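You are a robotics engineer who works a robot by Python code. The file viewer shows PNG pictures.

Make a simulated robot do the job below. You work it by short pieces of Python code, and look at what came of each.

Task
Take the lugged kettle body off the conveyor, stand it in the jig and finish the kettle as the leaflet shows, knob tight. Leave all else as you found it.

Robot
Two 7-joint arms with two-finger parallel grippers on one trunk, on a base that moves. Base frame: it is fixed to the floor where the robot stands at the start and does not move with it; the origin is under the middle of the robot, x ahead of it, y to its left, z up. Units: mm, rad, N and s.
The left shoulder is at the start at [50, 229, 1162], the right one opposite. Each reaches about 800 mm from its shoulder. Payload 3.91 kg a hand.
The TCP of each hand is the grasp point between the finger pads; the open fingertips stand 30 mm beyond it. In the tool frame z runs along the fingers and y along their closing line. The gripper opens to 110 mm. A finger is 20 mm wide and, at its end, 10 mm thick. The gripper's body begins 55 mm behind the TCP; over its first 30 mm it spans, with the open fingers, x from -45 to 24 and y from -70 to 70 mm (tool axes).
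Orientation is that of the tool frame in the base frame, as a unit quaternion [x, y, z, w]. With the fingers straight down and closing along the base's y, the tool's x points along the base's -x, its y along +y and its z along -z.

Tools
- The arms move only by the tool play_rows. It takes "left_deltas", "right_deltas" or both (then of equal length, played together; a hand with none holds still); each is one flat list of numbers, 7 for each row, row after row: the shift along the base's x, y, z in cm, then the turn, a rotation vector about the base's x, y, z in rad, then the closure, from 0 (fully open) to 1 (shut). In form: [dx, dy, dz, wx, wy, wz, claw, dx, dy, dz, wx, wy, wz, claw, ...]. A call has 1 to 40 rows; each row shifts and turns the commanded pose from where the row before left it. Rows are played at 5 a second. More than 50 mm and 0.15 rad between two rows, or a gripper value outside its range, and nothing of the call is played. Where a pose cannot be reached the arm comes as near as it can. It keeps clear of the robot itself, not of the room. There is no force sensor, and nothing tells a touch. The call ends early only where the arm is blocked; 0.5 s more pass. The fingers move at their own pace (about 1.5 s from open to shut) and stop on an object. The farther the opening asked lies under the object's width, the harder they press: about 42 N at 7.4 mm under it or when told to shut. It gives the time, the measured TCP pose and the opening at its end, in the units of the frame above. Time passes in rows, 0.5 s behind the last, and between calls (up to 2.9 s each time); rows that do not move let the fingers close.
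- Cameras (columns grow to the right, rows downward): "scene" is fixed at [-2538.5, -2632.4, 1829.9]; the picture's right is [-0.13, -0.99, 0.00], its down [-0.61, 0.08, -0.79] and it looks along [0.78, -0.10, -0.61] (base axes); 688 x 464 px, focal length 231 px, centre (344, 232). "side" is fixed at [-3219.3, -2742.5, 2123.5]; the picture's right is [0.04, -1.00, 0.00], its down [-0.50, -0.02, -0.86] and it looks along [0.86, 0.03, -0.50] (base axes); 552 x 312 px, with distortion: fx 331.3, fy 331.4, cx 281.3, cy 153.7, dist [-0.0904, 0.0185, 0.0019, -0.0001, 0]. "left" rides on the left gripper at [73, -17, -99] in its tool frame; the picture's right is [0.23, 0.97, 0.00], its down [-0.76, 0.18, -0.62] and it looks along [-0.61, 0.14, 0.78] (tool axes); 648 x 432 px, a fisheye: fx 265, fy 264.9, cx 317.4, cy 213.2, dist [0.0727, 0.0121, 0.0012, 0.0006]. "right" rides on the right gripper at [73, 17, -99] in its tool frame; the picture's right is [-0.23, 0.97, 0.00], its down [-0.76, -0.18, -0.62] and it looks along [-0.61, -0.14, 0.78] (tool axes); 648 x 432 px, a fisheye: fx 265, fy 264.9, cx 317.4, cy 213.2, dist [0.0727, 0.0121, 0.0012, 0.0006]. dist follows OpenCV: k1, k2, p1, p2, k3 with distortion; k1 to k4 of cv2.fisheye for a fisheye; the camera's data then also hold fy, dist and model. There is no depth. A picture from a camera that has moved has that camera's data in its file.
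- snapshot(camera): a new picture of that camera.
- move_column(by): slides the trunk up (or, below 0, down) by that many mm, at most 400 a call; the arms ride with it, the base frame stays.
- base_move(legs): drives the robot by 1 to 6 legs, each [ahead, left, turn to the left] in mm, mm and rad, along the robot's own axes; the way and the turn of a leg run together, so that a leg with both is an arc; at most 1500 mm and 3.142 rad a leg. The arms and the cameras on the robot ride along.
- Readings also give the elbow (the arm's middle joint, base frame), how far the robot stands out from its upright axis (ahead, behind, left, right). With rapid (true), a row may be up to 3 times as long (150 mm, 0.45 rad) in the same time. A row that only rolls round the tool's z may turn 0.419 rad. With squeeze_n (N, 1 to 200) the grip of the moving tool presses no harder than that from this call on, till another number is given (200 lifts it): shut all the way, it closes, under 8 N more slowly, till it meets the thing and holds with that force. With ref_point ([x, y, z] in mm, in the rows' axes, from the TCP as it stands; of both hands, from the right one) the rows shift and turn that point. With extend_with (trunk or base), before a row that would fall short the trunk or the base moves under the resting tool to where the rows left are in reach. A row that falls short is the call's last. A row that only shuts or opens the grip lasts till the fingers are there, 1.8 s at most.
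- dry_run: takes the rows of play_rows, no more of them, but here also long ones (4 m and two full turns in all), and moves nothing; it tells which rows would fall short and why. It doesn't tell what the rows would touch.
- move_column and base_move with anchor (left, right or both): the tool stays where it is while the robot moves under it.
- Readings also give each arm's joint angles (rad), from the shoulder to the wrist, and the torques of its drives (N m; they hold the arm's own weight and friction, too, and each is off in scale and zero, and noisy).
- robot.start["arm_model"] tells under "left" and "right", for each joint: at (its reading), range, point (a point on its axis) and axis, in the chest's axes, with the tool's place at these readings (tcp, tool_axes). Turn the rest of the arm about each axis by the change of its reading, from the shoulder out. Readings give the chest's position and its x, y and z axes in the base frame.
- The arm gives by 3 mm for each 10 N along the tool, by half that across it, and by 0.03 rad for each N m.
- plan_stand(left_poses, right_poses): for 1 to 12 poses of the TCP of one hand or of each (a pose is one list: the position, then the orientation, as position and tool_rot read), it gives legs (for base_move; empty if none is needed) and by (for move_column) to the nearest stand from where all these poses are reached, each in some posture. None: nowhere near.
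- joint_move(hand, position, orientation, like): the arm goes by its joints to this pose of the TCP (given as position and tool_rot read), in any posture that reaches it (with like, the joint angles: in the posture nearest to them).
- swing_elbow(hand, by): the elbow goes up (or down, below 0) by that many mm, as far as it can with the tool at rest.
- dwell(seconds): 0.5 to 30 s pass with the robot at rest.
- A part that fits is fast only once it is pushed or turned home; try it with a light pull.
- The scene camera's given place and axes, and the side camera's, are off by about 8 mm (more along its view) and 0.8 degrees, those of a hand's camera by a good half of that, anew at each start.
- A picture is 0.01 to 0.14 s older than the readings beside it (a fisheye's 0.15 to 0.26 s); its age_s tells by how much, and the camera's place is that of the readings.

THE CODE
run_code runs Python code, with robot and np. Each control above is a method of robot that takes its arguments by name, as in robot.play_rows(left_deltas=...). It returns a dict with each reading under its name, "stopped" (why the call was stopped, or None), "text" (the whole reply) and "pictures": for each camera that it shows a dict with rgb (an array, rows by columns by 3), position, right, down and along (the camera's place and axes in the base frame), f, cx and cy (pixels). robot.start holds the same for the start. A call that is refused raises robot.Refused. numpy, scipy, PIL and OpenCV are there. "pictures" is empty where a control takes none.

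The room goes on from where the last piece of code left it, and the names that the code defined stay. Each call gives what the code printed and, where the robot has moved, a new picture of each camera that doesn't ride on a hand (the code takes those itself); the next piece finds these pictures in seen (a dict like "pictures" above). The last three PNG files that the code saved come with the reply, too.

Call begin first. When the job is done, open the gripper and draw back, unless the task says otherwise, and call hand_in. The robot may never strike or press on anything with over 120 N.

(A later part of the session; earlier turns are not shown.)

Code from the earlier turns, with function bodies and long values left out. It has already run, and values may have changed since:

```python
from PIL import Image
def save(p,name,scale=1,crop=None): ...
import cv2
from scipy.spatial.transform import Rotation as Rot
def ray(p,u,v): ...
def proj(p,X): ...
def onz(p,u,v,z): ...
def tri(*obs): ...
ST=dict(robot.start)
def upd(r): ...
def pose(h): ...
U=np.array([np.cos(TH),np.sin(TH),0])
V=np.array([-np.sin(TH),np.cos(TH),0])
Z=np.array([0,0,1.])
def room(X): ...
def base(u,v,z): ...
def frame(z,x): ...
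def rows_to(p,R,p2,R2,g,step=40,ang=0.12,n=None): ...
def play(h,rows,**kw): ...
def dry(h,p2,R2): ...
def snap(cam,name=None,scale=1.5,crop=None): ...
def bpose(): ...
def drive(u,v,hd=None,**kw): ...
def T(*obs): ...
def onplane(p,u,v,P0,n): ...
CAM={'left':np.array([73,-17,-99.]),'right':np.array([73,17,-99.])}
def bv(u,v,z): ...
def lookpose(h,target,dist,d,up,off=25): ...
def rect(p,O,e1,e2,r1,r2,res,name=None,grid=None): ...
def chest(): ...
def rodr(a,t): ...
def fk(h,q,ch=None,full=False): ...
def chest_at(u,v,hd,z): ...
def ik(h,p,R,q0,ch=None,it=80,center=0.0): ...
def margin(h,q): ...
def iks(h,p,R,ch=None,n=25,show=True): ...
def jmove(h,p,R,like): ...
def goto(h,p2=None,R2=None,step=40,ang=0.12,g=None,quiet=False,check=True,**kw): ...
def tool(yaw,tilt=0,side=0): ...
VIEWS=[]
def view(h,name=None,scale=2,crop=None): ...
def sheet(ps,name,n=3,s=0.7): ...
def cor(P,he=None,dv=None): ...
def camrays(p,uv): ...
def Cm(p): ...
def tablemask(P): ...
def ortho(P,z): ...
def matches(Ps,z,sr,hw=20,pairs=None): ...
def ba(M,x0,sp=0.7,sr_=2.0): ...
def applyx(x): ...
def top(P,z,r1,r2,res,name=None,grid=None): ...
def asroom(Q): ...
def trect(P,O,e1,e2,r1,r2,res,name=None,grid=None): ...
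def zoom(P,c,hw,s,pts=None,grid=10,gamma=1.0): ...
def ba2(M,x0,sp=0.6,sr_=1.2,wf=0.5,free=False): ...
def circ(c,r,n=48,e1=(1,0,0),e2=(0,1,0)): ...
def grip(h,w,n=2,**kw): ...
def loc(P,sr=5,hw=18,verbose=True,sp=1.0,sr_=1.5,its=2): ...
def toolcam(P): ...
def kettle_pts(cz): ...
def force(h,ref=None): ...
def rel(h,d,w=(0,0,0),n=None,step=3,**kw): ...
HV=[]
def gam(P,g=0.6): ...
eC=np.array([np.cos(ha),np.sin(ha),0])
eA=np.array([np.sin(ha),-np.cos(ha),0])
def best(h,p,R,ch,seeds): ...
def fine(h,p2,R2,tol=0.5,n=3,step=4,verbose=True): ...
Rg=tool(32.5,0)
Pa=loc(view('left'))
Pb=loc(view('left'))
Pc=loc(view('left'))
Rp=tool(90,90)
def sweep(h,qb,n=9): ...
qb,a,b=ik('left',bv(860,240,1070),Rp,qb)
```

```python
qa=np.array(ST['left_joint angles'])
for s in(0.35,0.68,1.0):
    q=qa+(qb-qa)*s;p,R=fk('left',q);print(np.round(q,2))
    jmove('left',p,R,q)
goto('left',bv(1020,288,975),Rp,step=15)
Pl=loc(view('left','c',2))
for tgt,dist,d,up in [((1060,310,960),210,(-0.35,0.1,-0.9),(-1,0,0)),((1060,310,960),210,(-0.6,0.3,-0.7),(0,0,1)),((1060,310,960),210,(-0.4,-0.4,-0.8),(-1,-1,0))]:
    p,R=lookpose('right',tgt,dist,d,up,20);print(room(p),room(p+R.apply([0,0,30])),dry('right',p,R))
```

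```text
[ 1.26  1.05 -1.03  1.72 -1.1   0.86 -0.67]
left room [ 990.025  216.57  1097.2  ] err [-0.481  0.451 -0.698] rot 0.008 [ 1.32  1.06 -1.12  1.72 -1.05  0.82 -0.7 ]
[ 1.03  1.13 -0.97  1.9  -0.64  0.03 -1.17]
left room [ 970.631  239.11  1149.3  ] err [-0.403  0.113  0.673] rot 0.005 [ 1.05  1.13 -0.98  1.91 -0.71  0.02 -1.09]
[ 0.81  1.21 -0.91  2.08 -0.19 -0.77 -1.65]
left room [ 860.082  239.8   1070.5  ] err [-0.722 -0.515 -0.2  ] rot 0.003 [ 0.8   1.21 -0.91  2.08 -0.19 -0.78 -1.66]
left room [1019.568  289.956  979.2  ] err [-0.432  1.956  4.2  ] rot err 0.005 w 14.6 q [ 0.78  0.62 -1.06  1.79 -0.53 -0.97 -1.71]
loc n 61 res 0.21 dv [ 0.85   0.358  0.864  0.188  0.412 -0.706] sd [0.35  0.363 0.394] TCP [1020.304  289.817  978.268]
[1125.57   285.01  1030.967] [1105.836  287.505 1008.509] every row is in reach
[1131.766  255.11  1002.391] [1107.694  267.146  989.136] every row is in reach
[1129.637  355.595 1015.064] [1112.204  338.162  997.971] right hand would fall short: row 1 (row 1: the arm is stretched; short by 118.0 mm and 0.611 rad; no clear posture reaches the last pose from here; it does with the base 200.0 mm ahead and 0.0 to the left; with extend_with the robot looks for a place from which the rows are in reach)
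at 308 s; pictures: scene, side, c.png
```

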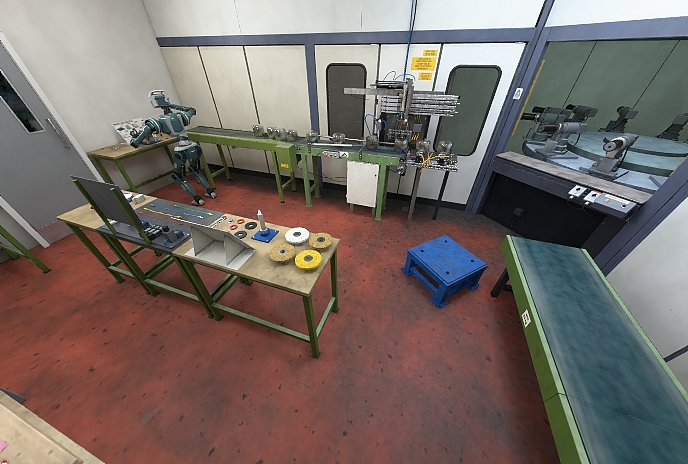

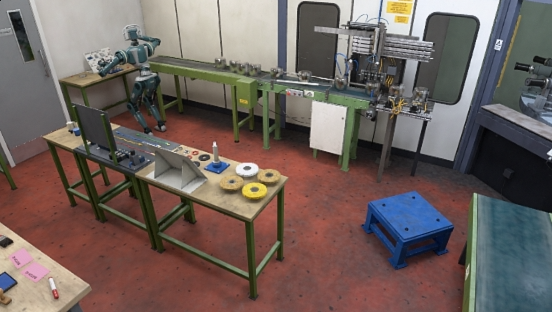

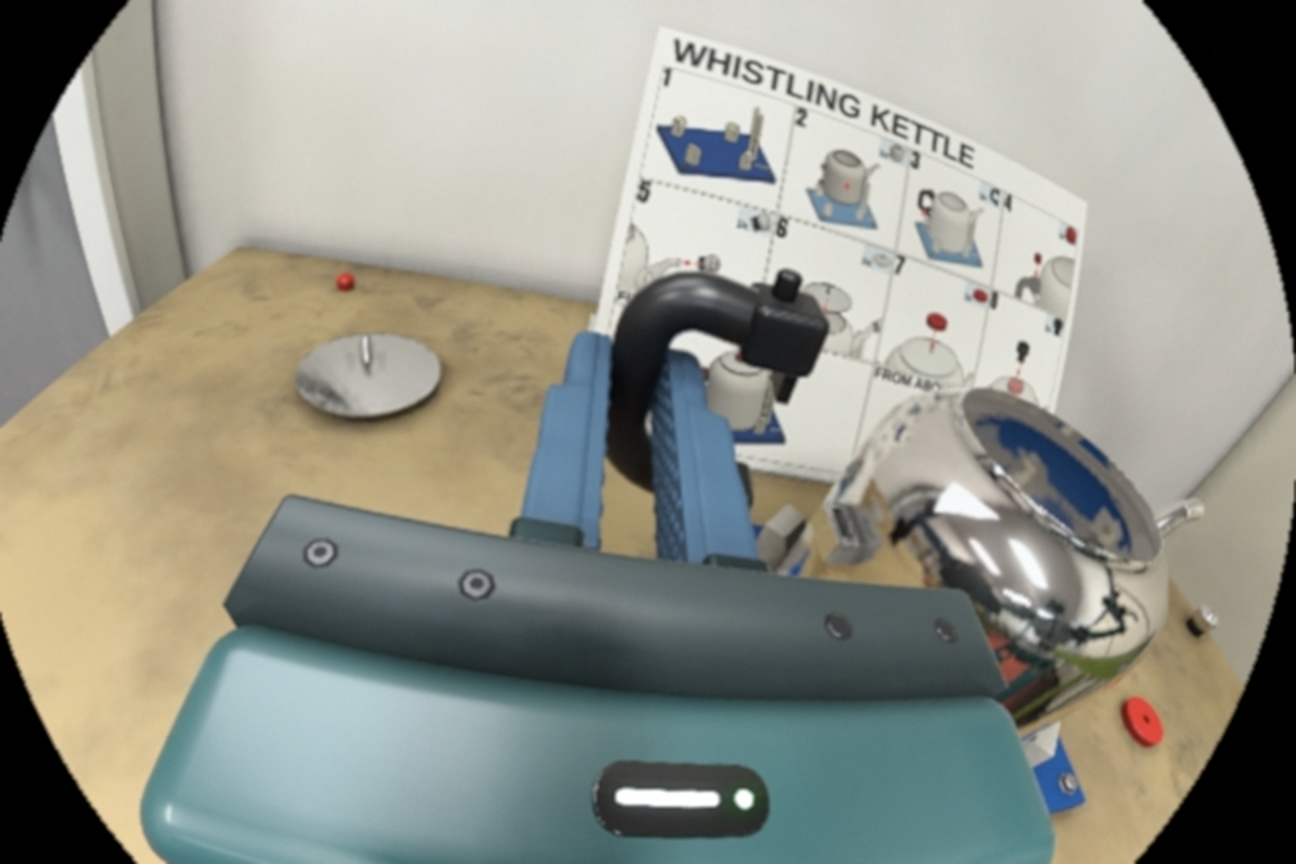

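```python
def boxedges(lo,hi):
    c=np.array([[x,y,z] for x in(lo[0],hi[0]) for y in(lo[1],hi[1]) for z in(lo[2],hi[2])],float)
    return [(c[i],c[j]) for i in range(8) for j in range(i+1,8) if (c[i]!=c[j]).sum()==1]
def handle_edges():
    E=boxedges((-15.5,-9,0),(3.0,9,17))+boxedges((-1.9,-7,-9.5),(1.9,7,0))+boxedges((-15.5,-9,-62),(3.0,9,-45))+boxedges((-1.9,-7,-74),(1.9,7,-62))
    t=np.linspace(0,2*np.pi,9);r=np.stack([-8.2+2.8*np.cos(t),2.8*np.sin(t),0*t+23.5],1)
    return E+[(r[i],r[i+1]) for i in range(8)]
def draw(P,E,p,R,c,hw,s,gamma=0.6,col=(0,255,0),im=None,grid=10):
    hw=np.broadcast_to(hw,2)
    if im is None: im=zoom(P,c,hw,s,None,grid,gamma)
    ov=im.copy()
    for a,b in E:
        X=p+R.apply(np.linspace(a,b,4));uv=(proj(P,X)-np.array(c)+hw)*s
        cv2.polylines(ov,[np.round(uv*16).astype(np.int32)],False,col,1,cv2.LINE_AA,4)
    return cv2.addWeighted(im,0.45,ov,0.55,0)
hb=np.radians(35.0);hC=np.array([np.cos(hb),np.sin(hb),0]);hA=np.array([np.sin(hb),-np.cos(hb),0])
RH=Rot.from_matrix(np.stack([bv(*hA),-Z,bv(*hC)],1))
pH=bv(*(np.array([693,474,830.])+41.3*eA+18.3*eC))
ims=[draw(P,handle_edges(),pH,RH,np.round(proj(P,pH+RH.apply([-5,0,-25]))[0]),(50,85) if k!=1 else (50,85),6) for k,P in enumerate(HV+[Pa])]
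sheet(ims[:2],'sh',2,1);sheet(ims[2:],'sh2',2,1)
```

```text
at 308 s; pictures: sh.png, sh2.png
```

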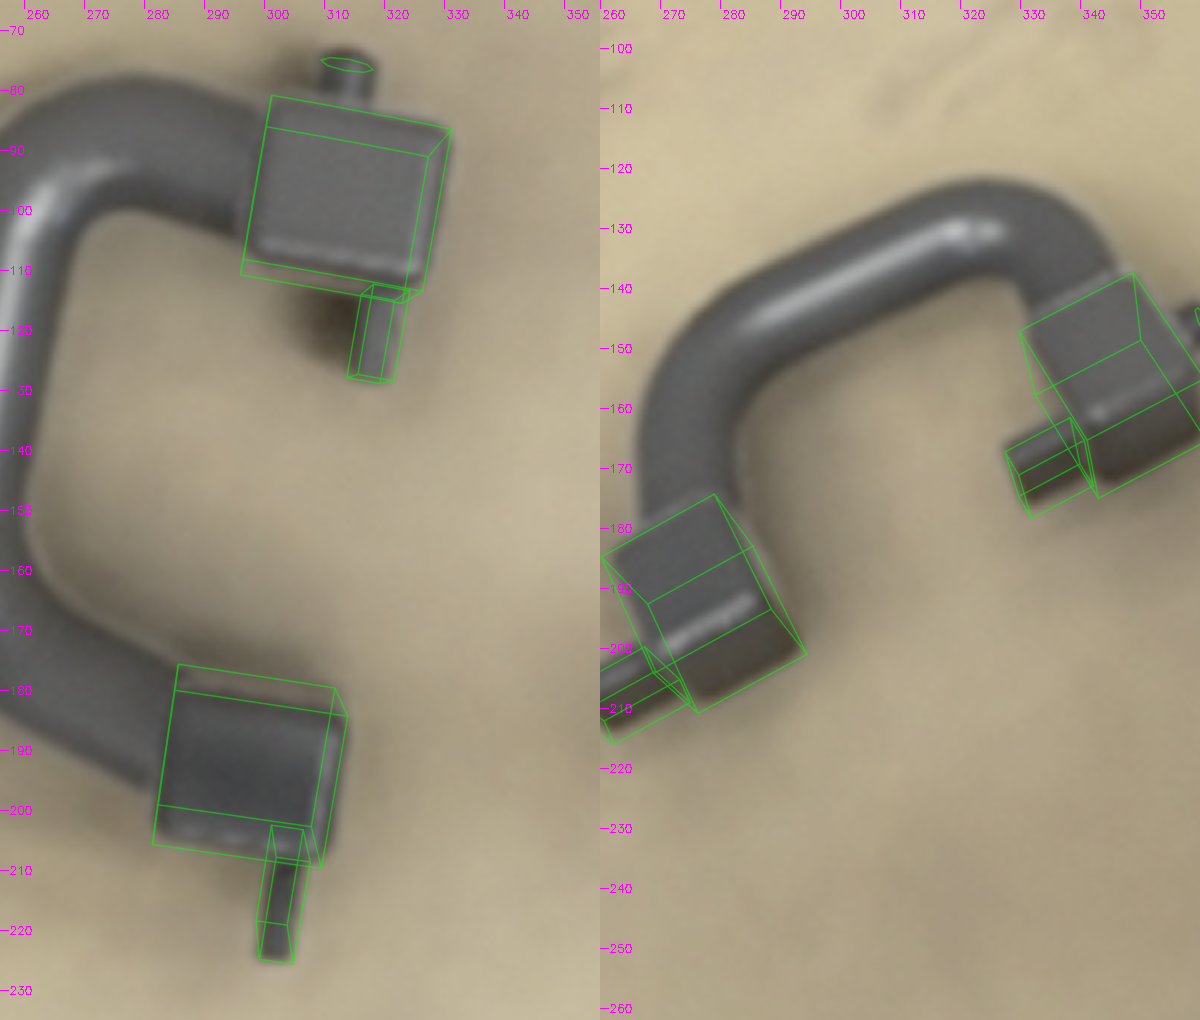

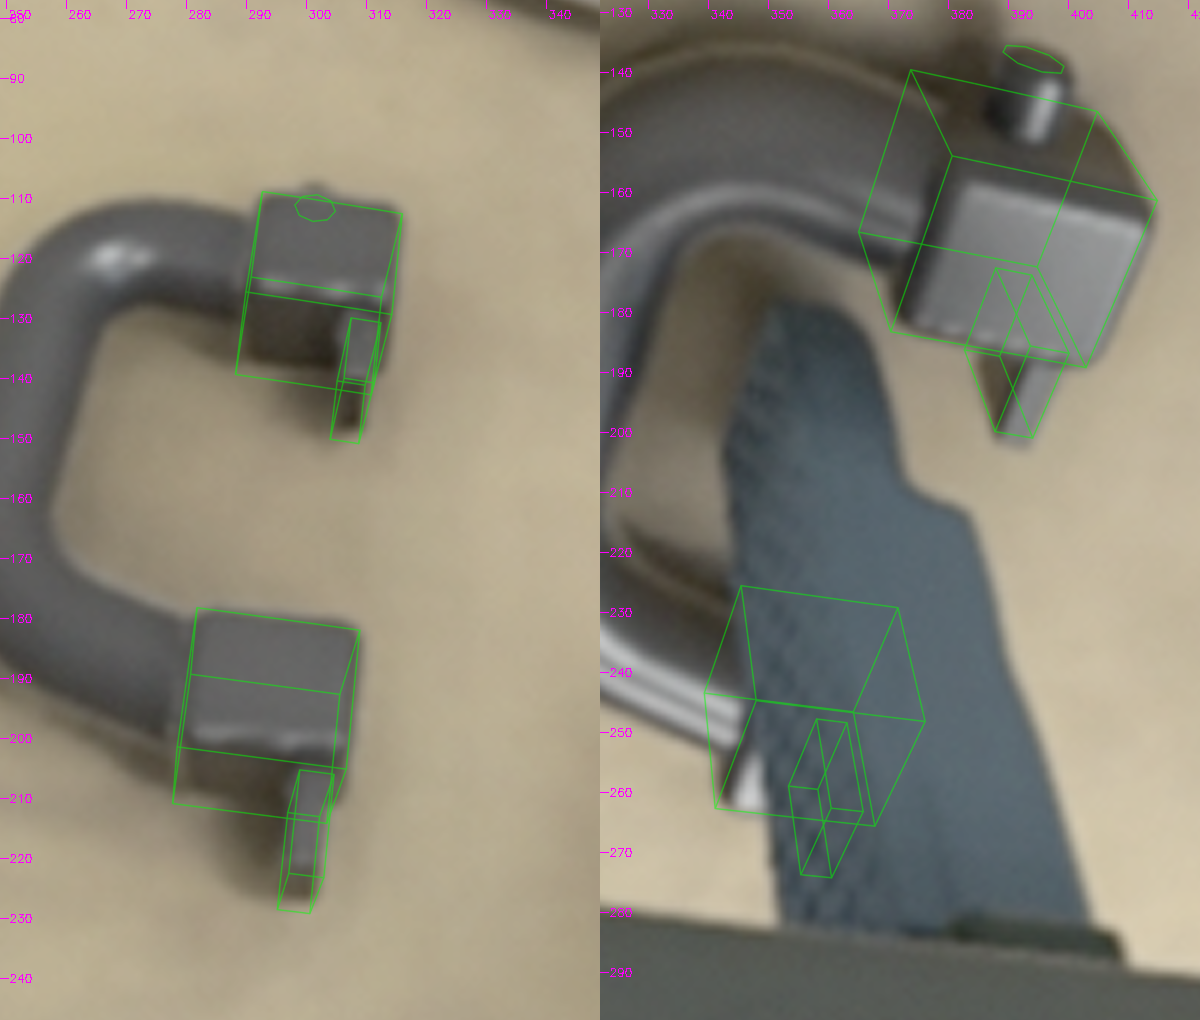

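```python
def handle_edges():
    E=boxedges((-15.5,-9.3,0),(3.0,9.3,17))+boxedges((-1.8,-6,-9.8),(1.8,6,0))+boxedges((-15.5,-9.3,-62),(3.0,9.3,-45))+boxedges((-1.8,-6,-74),(1.8,6,-62))
    t=np.linspace(0,2*np.pi,9);r=np.stack([-8.2+2.8*np.cos(t),2.8*np.sin(t),0*t+24],1)
    return E+[(r[i],r[i+1]) for i in range(8)]
pH=bv(*(np.array([693,474,830.8])+41.1*eA+18.3*eC))
pt,Rt=Pa['true'];hp=Rt.inv().apply(pH-pt);hR=Rt.inv()*RH
print(hp,hR.as_matrix())
ims=[draw(toolcam(P),handle_edges(),hp,hR,(365,200),(65,80),5.2) for P in(Pa,Pl)]
sheet(ims,'sh',2,1)
# rigid in-plane change between before and after closing, from the rectified pictures
def rp(Q): return trect(gam(Q),(0,0,20),(0,1,0),(1,0,0),(-20,55),(-50,50),8)
ra,rb,rc=rp(Pa),rp(Pb),rp(Pc)
Image.fromarray(np.hstack([np.dstack([ra[...,2],rb[...,2],rb[...,2]]),np.dstack([rb[...,2],rc[...,2],rc[...,2]])])).save('sh2.png')
```

```text
[17.601 40.384 20.23 ] [[ 0.043 -0.007  0.999]
 [ 0.999 -0.    -0.043]
 [ 0.001  1.     0.007]]
at 308 s; pictures: sh.png, sh2.png
```

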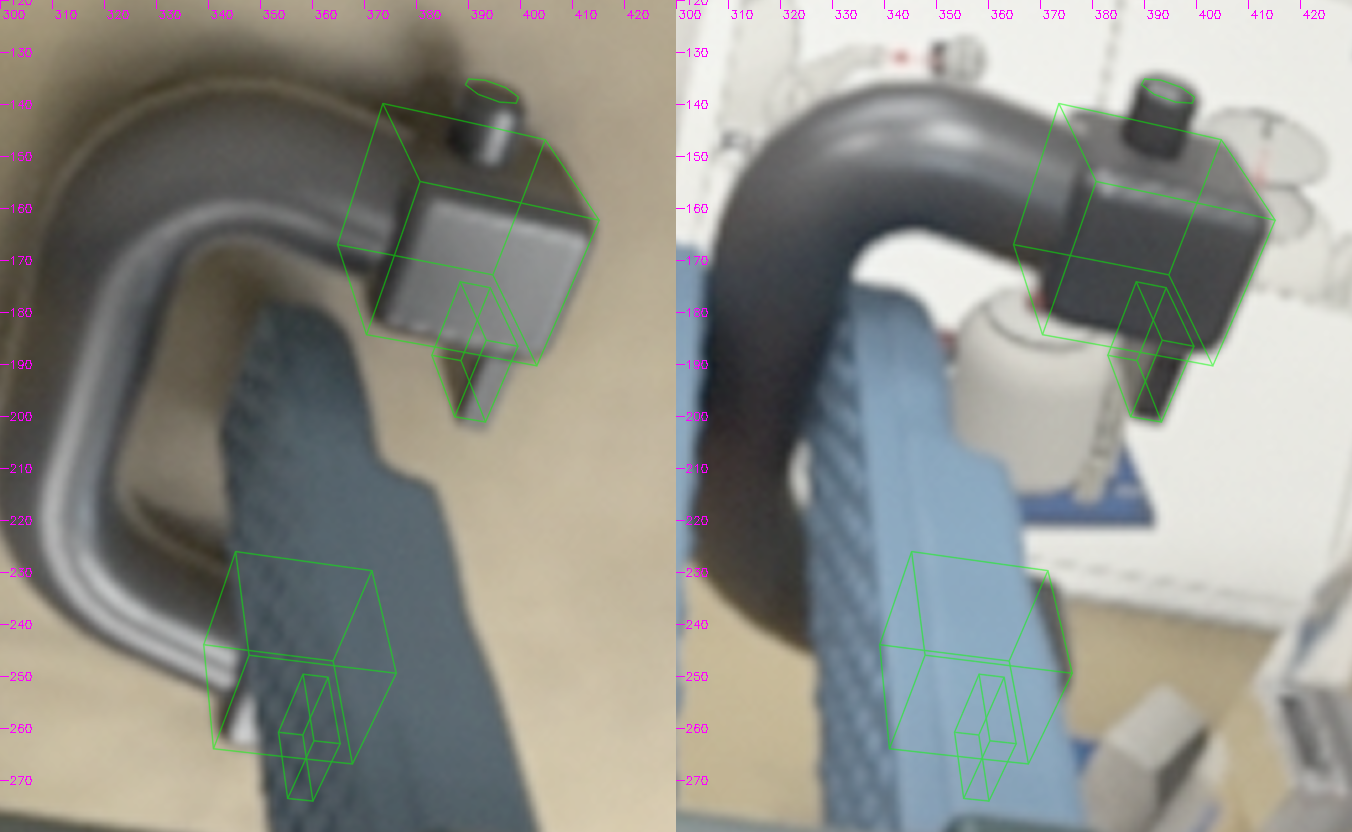

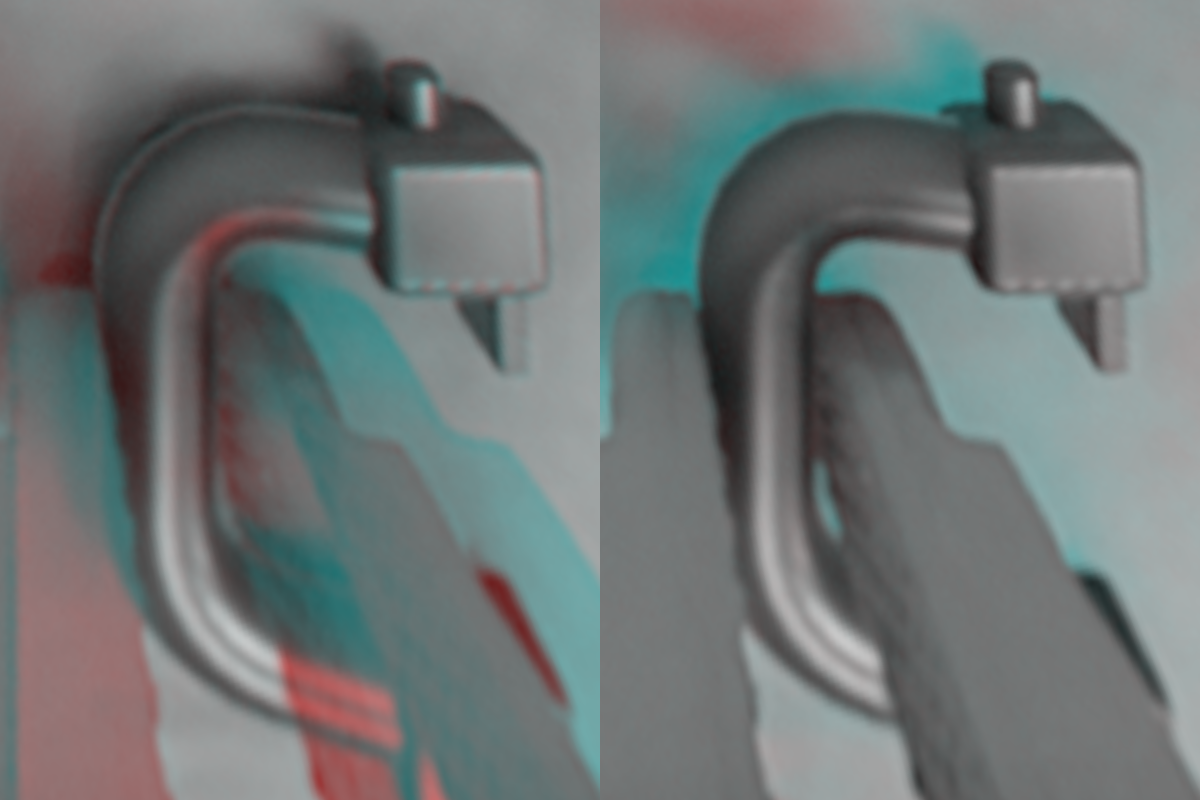

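```python
dR=Rot.from_rotvec([0,0,np.radians(-0.35)]);hp=dR.apply(hp)+[0,-0.1,0];hR=dR*hR
RROOM=Rot.from_matrix(np.stack([U,V,Z],1))
LUG=np.array([1108.6,310.5,937.])
def tcp_for(d,w=(0,0,0)):
    Rt=Rot.from_rotvec(bv(*w))*RROOM*hR.inv();return bv(*(LUG+d))-Rt.apply(hp),Rt
p,R=tcp_for([-25,0,20]);print(room(p))
goto('left',p,R,step=8,ang=0.03)
P=fine('left',p,R,n=2)
def lug_edges(): return boxedges((-4.5,-10.3,-11),(4.5,10.3,0))+boxedges((-2.5,-8,0),(2.5,8,0.01))+boxedges((-4.5,-10.3,-73),(4.5,10.3,-62))+boxedges((-2.5,-8,-62),(2.5,8,-61.99))
def show(P,c=None,hw=(70,70),s=5):
    if c is None:c=np.round(proj(P,bv(*(LUG+[-8,0,0])))[0])
    im=draw(P,lug_edges(),bv(*LUG),RROOM,c,hw,s,0.8,(255,0,255))
    pt,Rt=HT if P['hand']=='right' else P['true']
    return draw(P,handle_edges(),pt+Rt.apply(hp),Rt*hR,c,hw,s,im=im),zoom(P,c,hw,s,gamma=0.8)
sheet(show(P),'sh',2,1)
```

```text
[1042.583  290.415  940.998]
left room [1043.316  289.98   937.9  ] err [ 0.733 -0.435 -3.098] rot err 0.005 w 14.6 q [ 0.74  0.54 -1.1   1.69 -0.67 -0.97 -1.66]
  fine [1043.882  290.385  939.222] d [-1.299  0.03   1.776] w [-0.305  4.241  0.327] dv [ 0.3 -0.7  0.4 -0.7  0.5 -0.8]
  fine [1041.73   290.086  941.505] d [ 0.853  0.329 -0.507] w [-1.339  4.699  2.095] dv [ 0.6  0.5  0.9  0.   0.3 -0.5]
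  fine [1043.289  290.893  941.551] d [-0.707 -0.478 -0.553] w [ 4.338 -3.685  0.562] dv [ 0.2  0.9  0.6  0.4 -0.2 -0. ]
at 312 s; pictures: scene, side, sh.png
```

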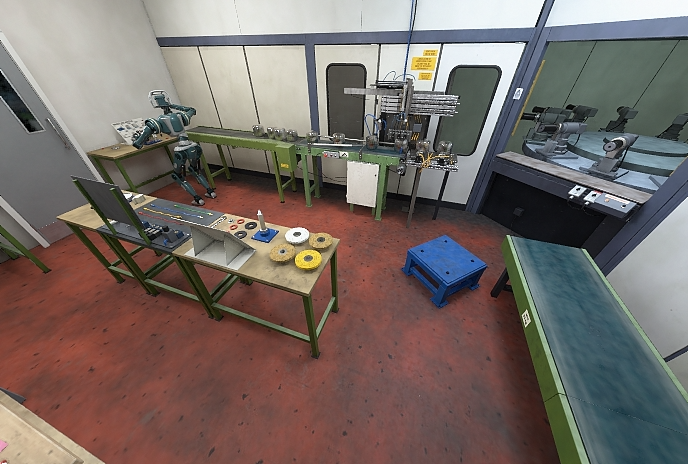

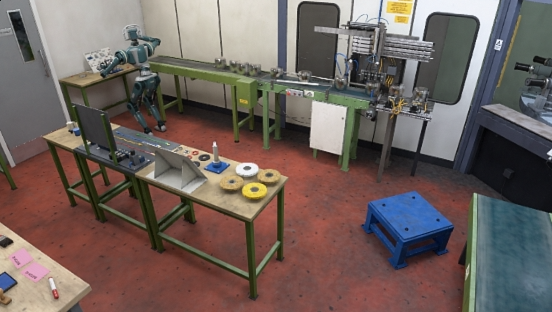

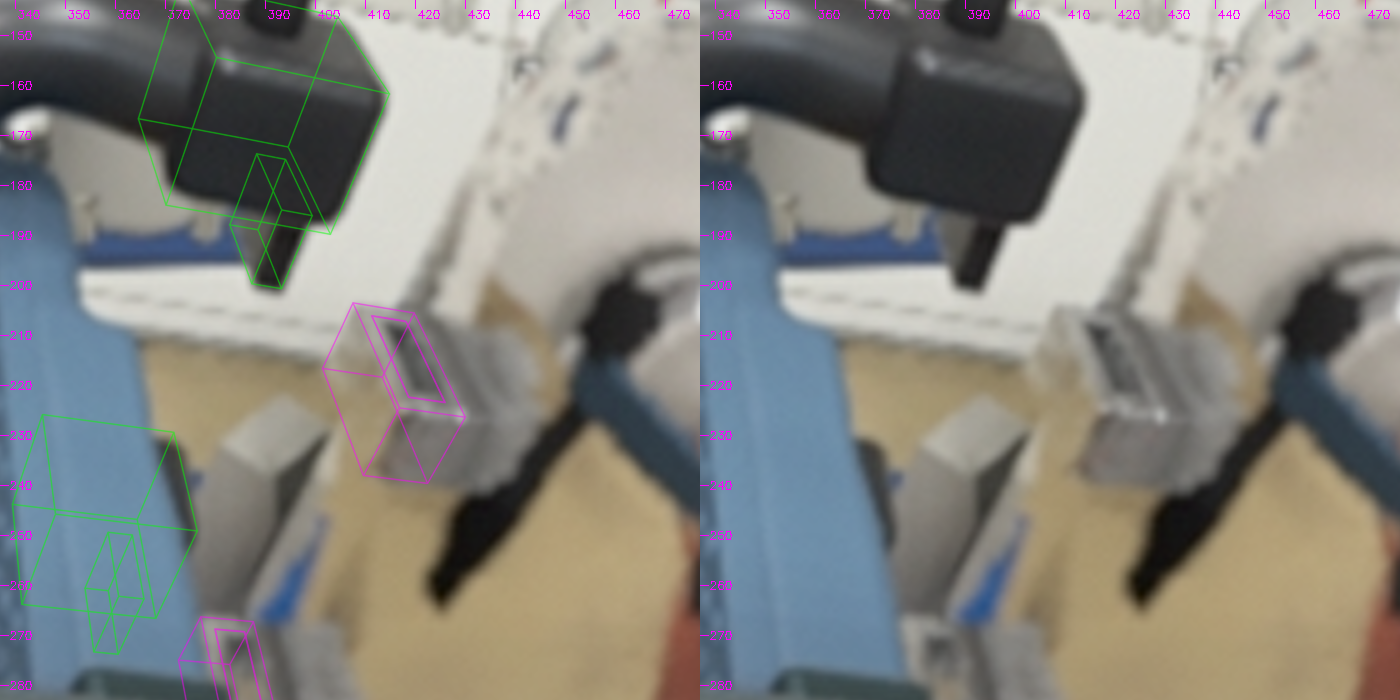

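```python
def hstate(P):
    pt,Rt=P['true'];up=room(pt+Rt.apply(hp))-LUG;lo=room(pt+Rt.apply(hp+hR.apply([0,0,-62])))-LUG+[0,0,62]
    w=room((Rt*hR*RROOM.inv()).as_rotvec());print('upper',up,'lower',lo,'w mrad',w*1000);return up,lo,w
t0=force('left')
rel('left',(14,-0.4,-0.5));print(force('left',t0))
rel('left',(10,0,-2));print(force('left',t0))
P=loc(view('left'));up,lo,w=hstate(P)
sheet(show(P),'sh',2,1)
```

```text
[-1.1 -0.3  1. ]
[-1.9 -1.7  0.4]
loc n 73 res 0.22 dv [-1.124 -0.336  0.083 -0.565  0.304  0.002] sd [0.314 0.315 0.345] TCP [1066.359  290.581  938.46 ]
upper [-1.129  0.122 17.272] lower [-1.355 -0.002 17.272] w mrad [-2.004  3.651 -1.837]
at 315 s; pictures: scene, side, sh.png
```

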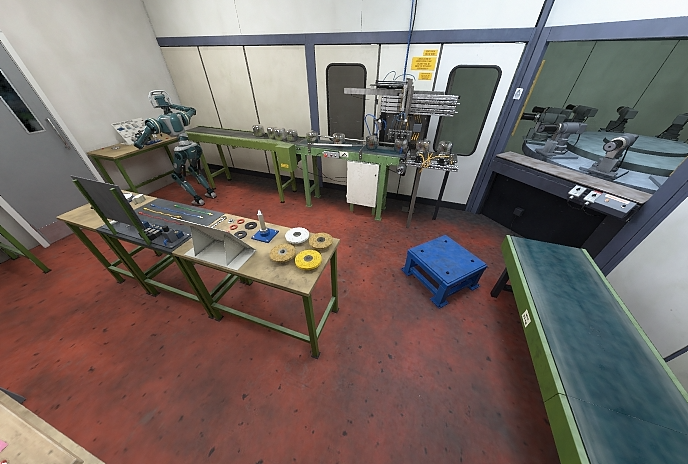

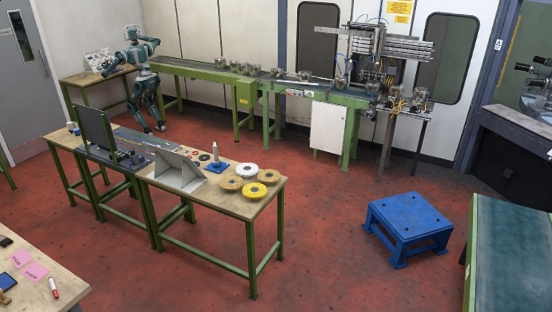

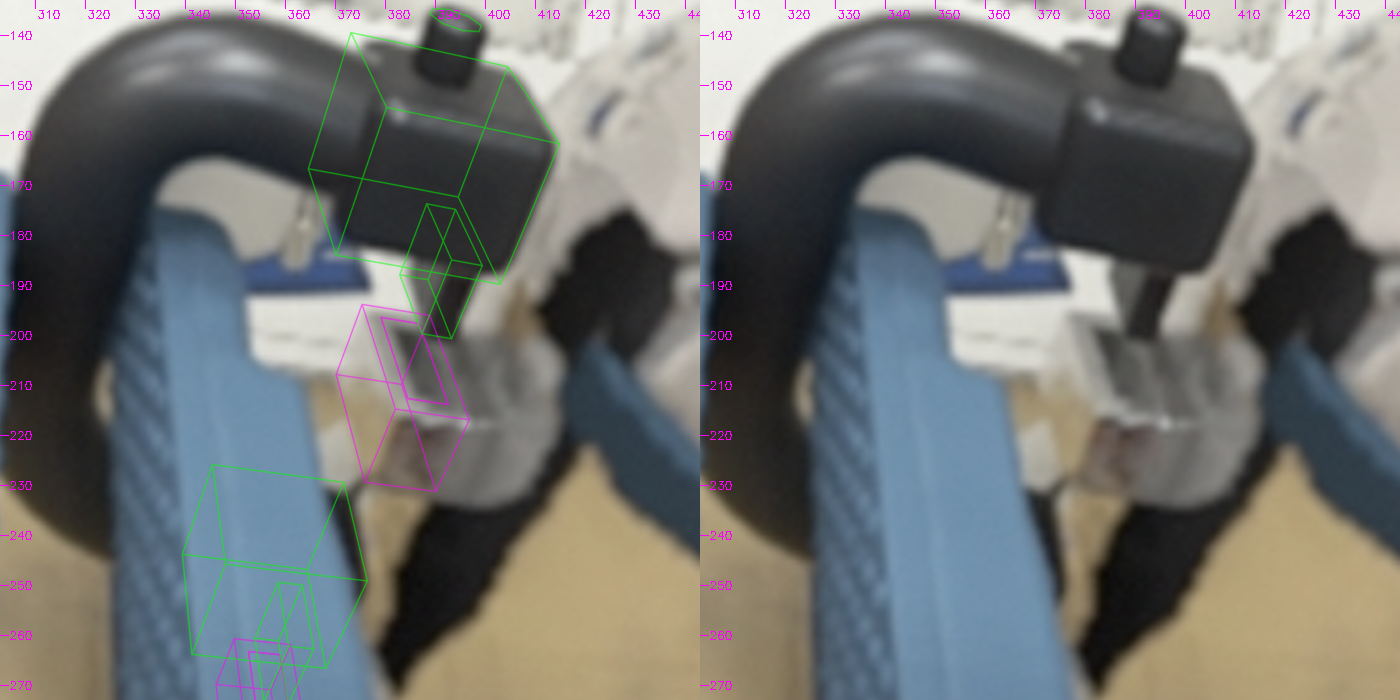

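```python
rel('left',(1.2,0,-3));P=loc(view('left'));up,lo,w=hstate(P);t0=force('left')
if abs(lo[0])>0.4: rel('left',(-lo[0],0,-0.5));P=loc(view('left'));up,lo,w=hstate(P);t0=force('left')
for k in range(9):
    rel('left',(0,0,-1.5));F=force('left',t0);print(room(pose('left')[0]),F)
    if np.abs(F).max()>4.5:break
P=loc(view('left'));up,lo,w=hstate(P)
sheet(show(P),'sh',2,1)
```

```text
loc n 66 res 0.25 dv [ 0.031 -0.008  0.881 -0.26  -0.503 -0.032] sd [0.315 0.322 0.35 ] TCP [1068.733  290.286  934.204]
upper [ 1.292 -0.201 12.93 ] lower [ 0.922 -0.296 12.931] w mrad [-1.542  5.971 -2.348]
loc n 68 res 0.23 dv [ 0.955  0.65   1.029  0.204 -0.696 -0.445] sd [0.313 0.317 0.347] TCP [1067.463  291.159  934.403]
upper [-0.005  0.739 13.114] lower [-0.367  0.58  13.115] w mrad [-2.562  5.839 -1.11 ]
[1067.871  290.627  931.8  ] [-0.3  1.   0.2]
[1065.995  291.261  931.9  ] [-0.5  0.2  2.5]
[1065.816  291.173  931.7  ] [-0.9  1.1  4.6]
loc n 69 res 0.22 dv [ 0.37  -0.257  0.185 -0.602  0.242 -1.192] sd [0.309 0.313 0.341] TCP [1066.791  291.434  932.319]
upper [-0.808  0.997 11.389] lower [-0.732  1.053 11.39 ] w mrad [ 0.913 -1.222 -0.176]
at 319 s; pictures: scene, side, sh.png
```

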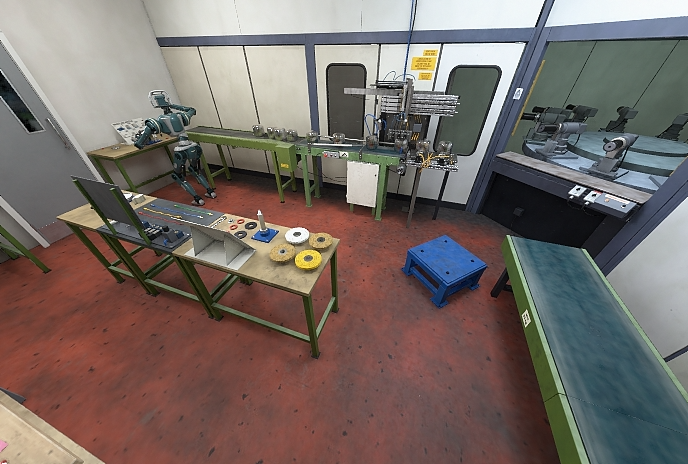

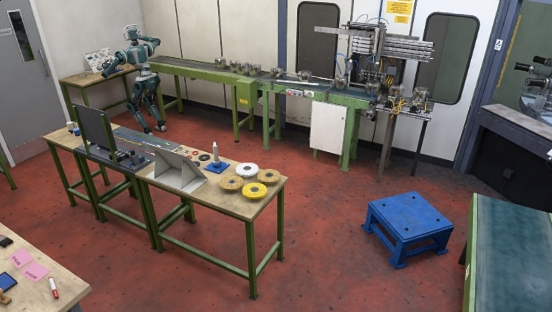

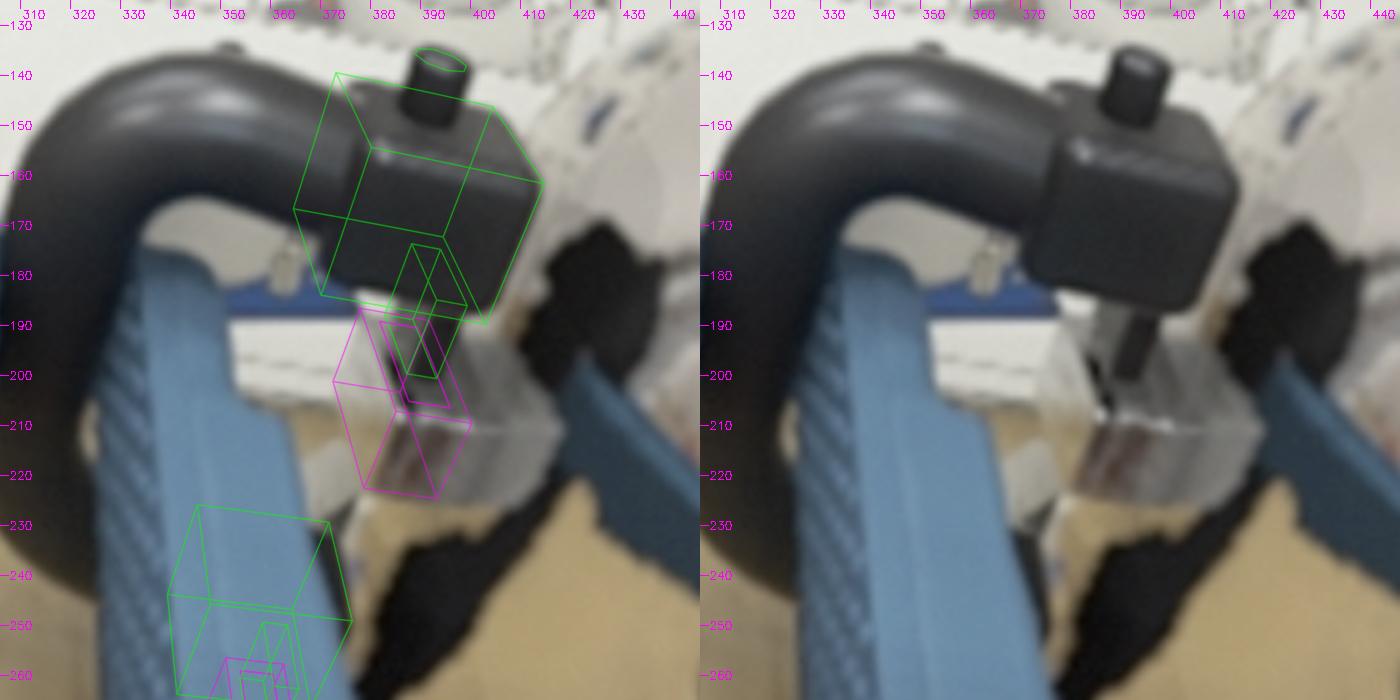

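```python
rel('left',(0.3,-0.8,1.0));print(room(pose('left')[0]),force('left',t0))
for k in range(4):
    rel('left',(0.5,-0.2,0));F=force('left',t0);P=loc(view('left'),verbose=False);print(F);up,lo,w=hstate(P)
    if up[2]<10.6 or lo[0]>0.6:break
sheet(show(P),'sh',2,1)
```

```text
[1065.859  290.86   931.6  ] [-0.4  4.2  4.1]
[1.6 3.8 0.7]
upper [ 0.828 -0.419 10.316] lower [ 0.671 -0.536 10.316] w mrad [-1.884  2.525 -0.419]
at 321 s; pictures: scene, side, sh.png
```

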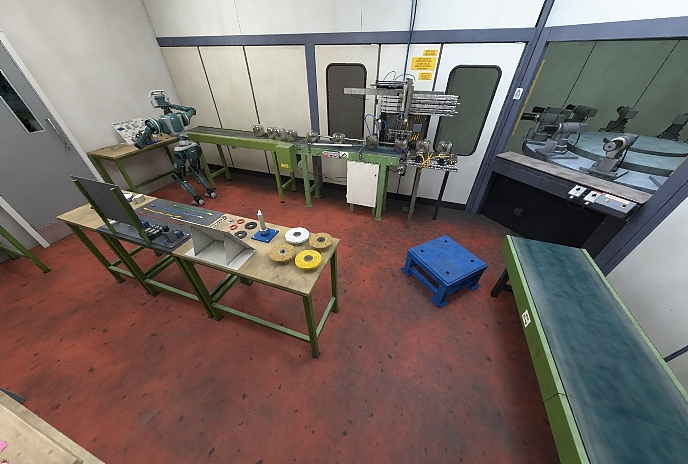

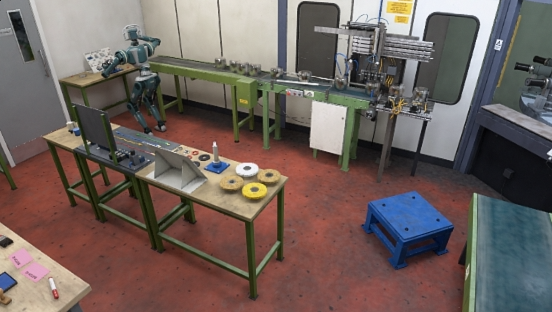

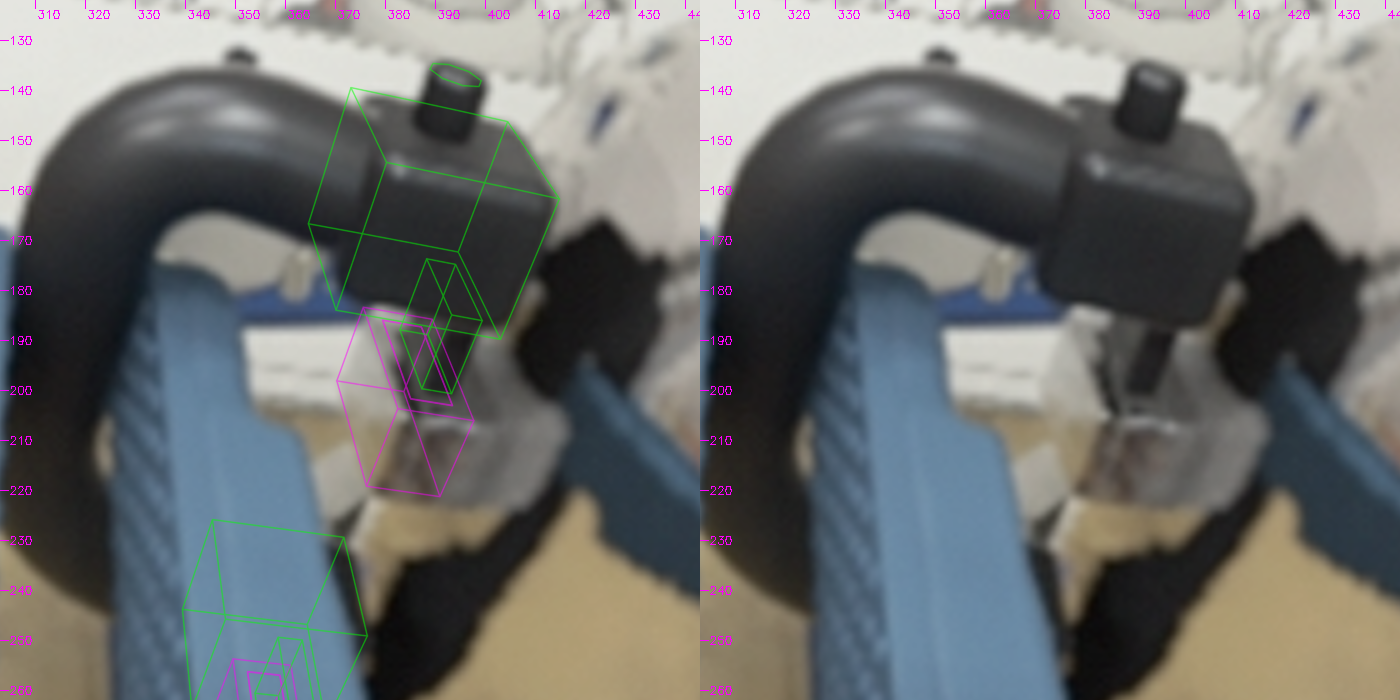

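```python
for k in range(10):
    rel('left',(0,0,-1.3));F=force('left',t0);print(room(pose('left')[0]),F)
    if F[2]>6 or np.abs(F).max()>8:break
P=loc(view('left'));up,lo,w=hstate(P)
sheet(show(P),'sh',2,1)
```

```text
[1068.535  289.282  929.5  ] [0.6 1.2 2.4]
[1067.731  289.33   929.7  ] [1.  3.2 3.1]
[1067.866  289.509  929.3  ] [-0.   2.2  5. ]
[1067.776  289.464  929.2  ] [-0.8  2.2  7. ]
loc n 61 res 0.23 dv [ 0.47   0.675  1.108  0.234 -0.051 -0.731] sd [0.314 0.326 0.349] TCP [1068.467  290.038  930.14 ]
upper [ 0.811 -0.478  9.451] lower [ 1.087 -0.086  9.453] w mrad [ 6.329 -4.443  0.027]
at 322 s; pictures: scene, side, sh.png
```

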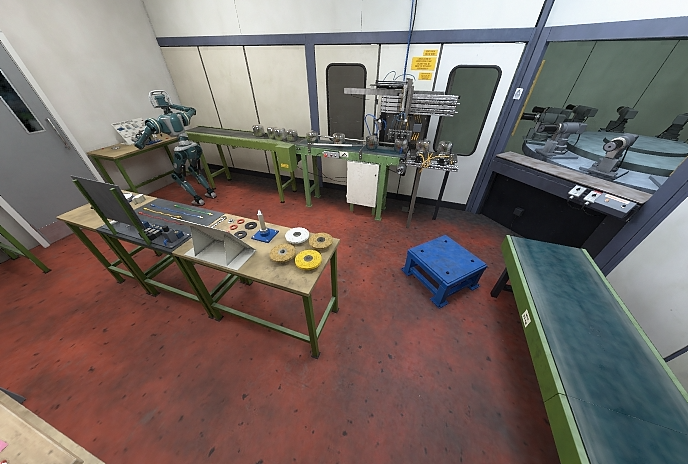

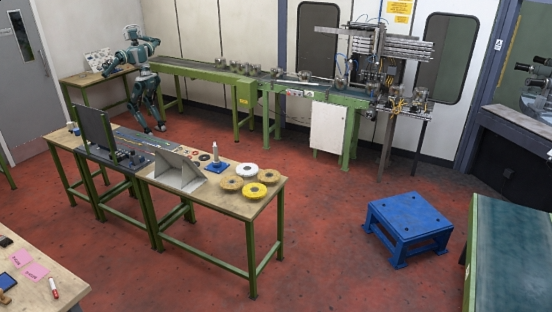

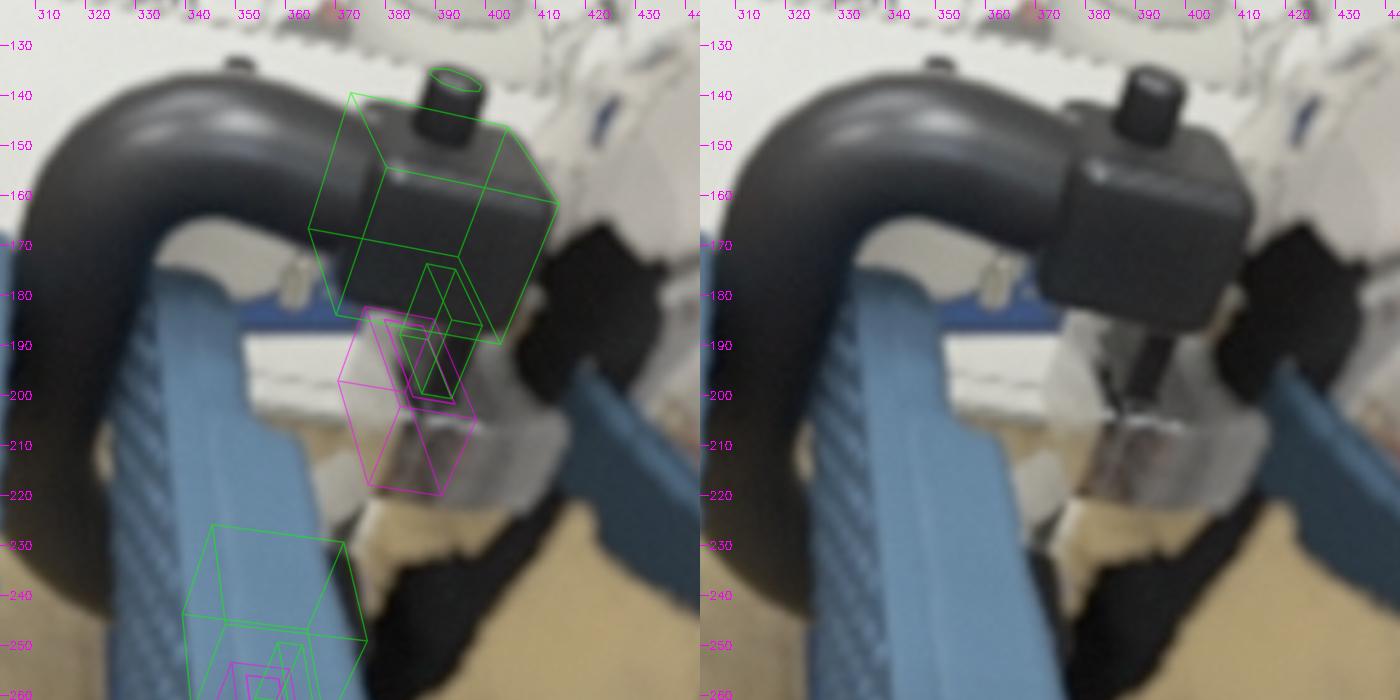

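```python
ims=[zoom(P,(391,198),(20,20),17,None,5,0.55)]
ims.append(draw(P,boxedges((-1.8,-6,-9.8),(1.8,6,-9.79)),P['true'][0]+P['true'][1].apply(hp),P['true'][1]*hR,(391,198),(20,20),17,0.55,grid=5))
sheet(ims,'sh',2,1)
pl=[Q for Q in VIEWS[-8:]]
sheet([top(gam(loc(Q,verbose=False)),936.5,(1095,1125),(290,330),11,grid=5) for Q in(VIEWS[-7],VIEWS[-6],VIEWS[-3],VIEWS[-1])],'sh2',4,1)
```

```text
at 322 s; pictures: sh.png, sh2.png
```

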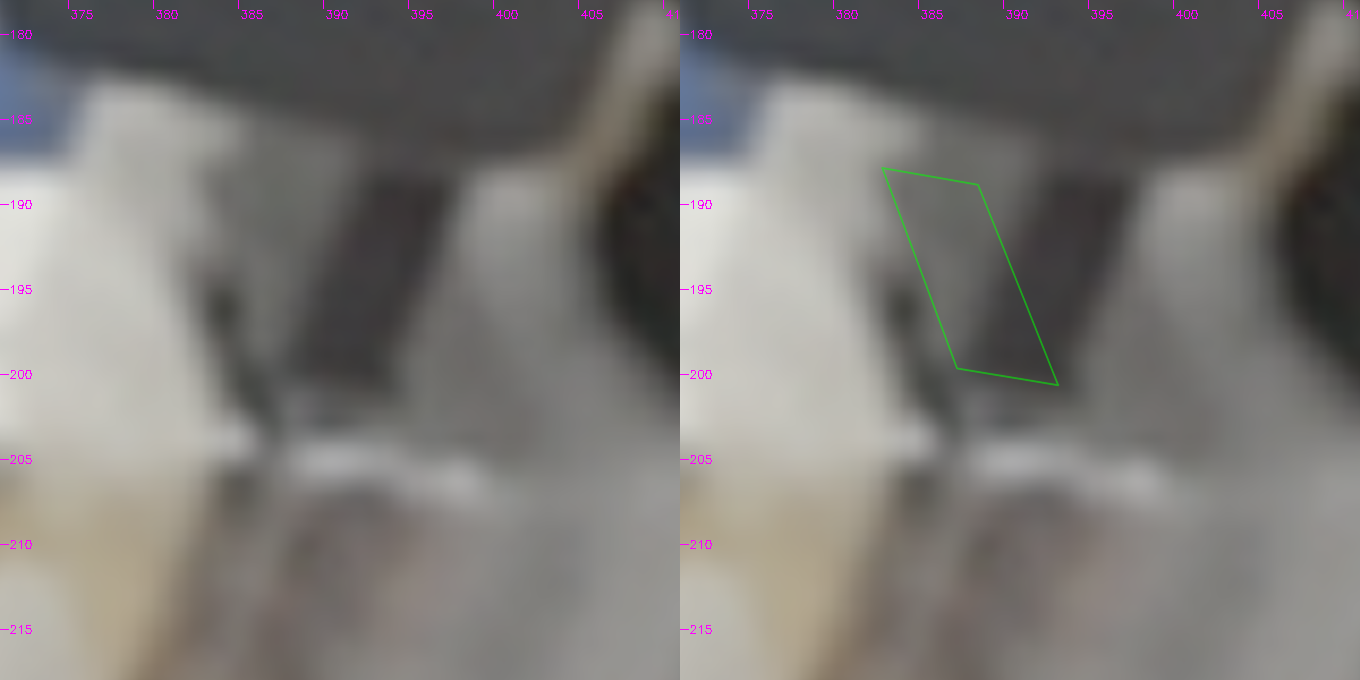

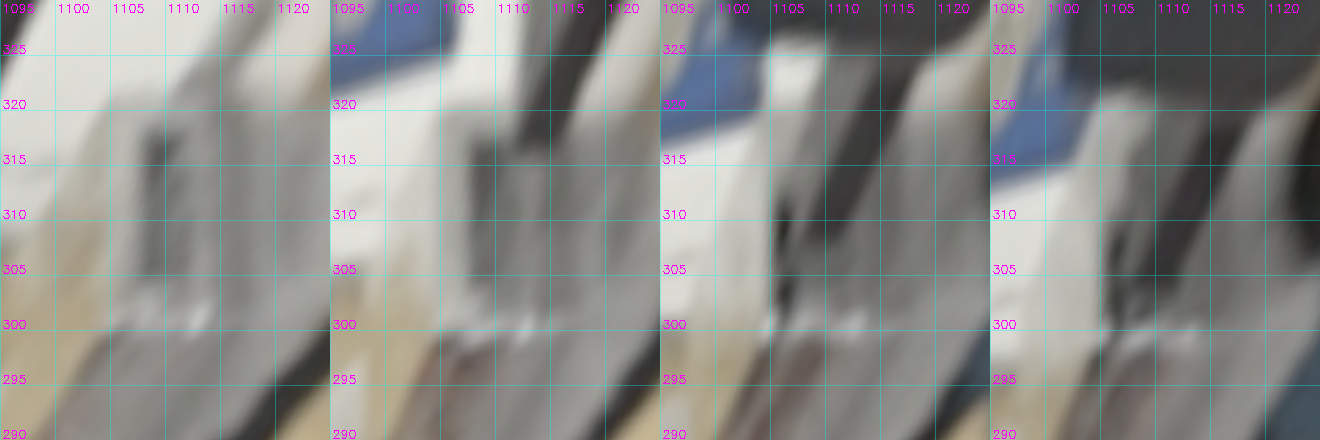

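```python
def rock(d,w,ref=(0,0,-72)):
    pt,Rt=pose('left');rp_=Rt.apply(hp+hR.apply(ref))
    rel('left',d,w,n=2,ref_point=[float(a) for a in rp_])
    F=force('left',t0);P=loc(view('left'),verbose=False);print('F',F,end=' ');up,lo,w=hstate(P);return P,F,up
P,F,up=rock((0,0.5,1.2),(-0.012,0,0))
if up[2]>8.6: P,F,up=rock((0,0.4,0),(-0.01,0,0))
sheet(show(P),'sh',2,1)
```

```text
F [0.7 3.1 4.8] upper [0.634 0.928 9.215] lower [0.746 0.401 9.217] w mrad [-8.499 -1.793  2.053]
F [0.1 2.2 4.8] upper [0.402 1.849 9.062] lower [0.799 0.606 9.075] w mrad [-20.057  -6.376   2.768]
at 325 s; pictures: scene, side, sh.png
```

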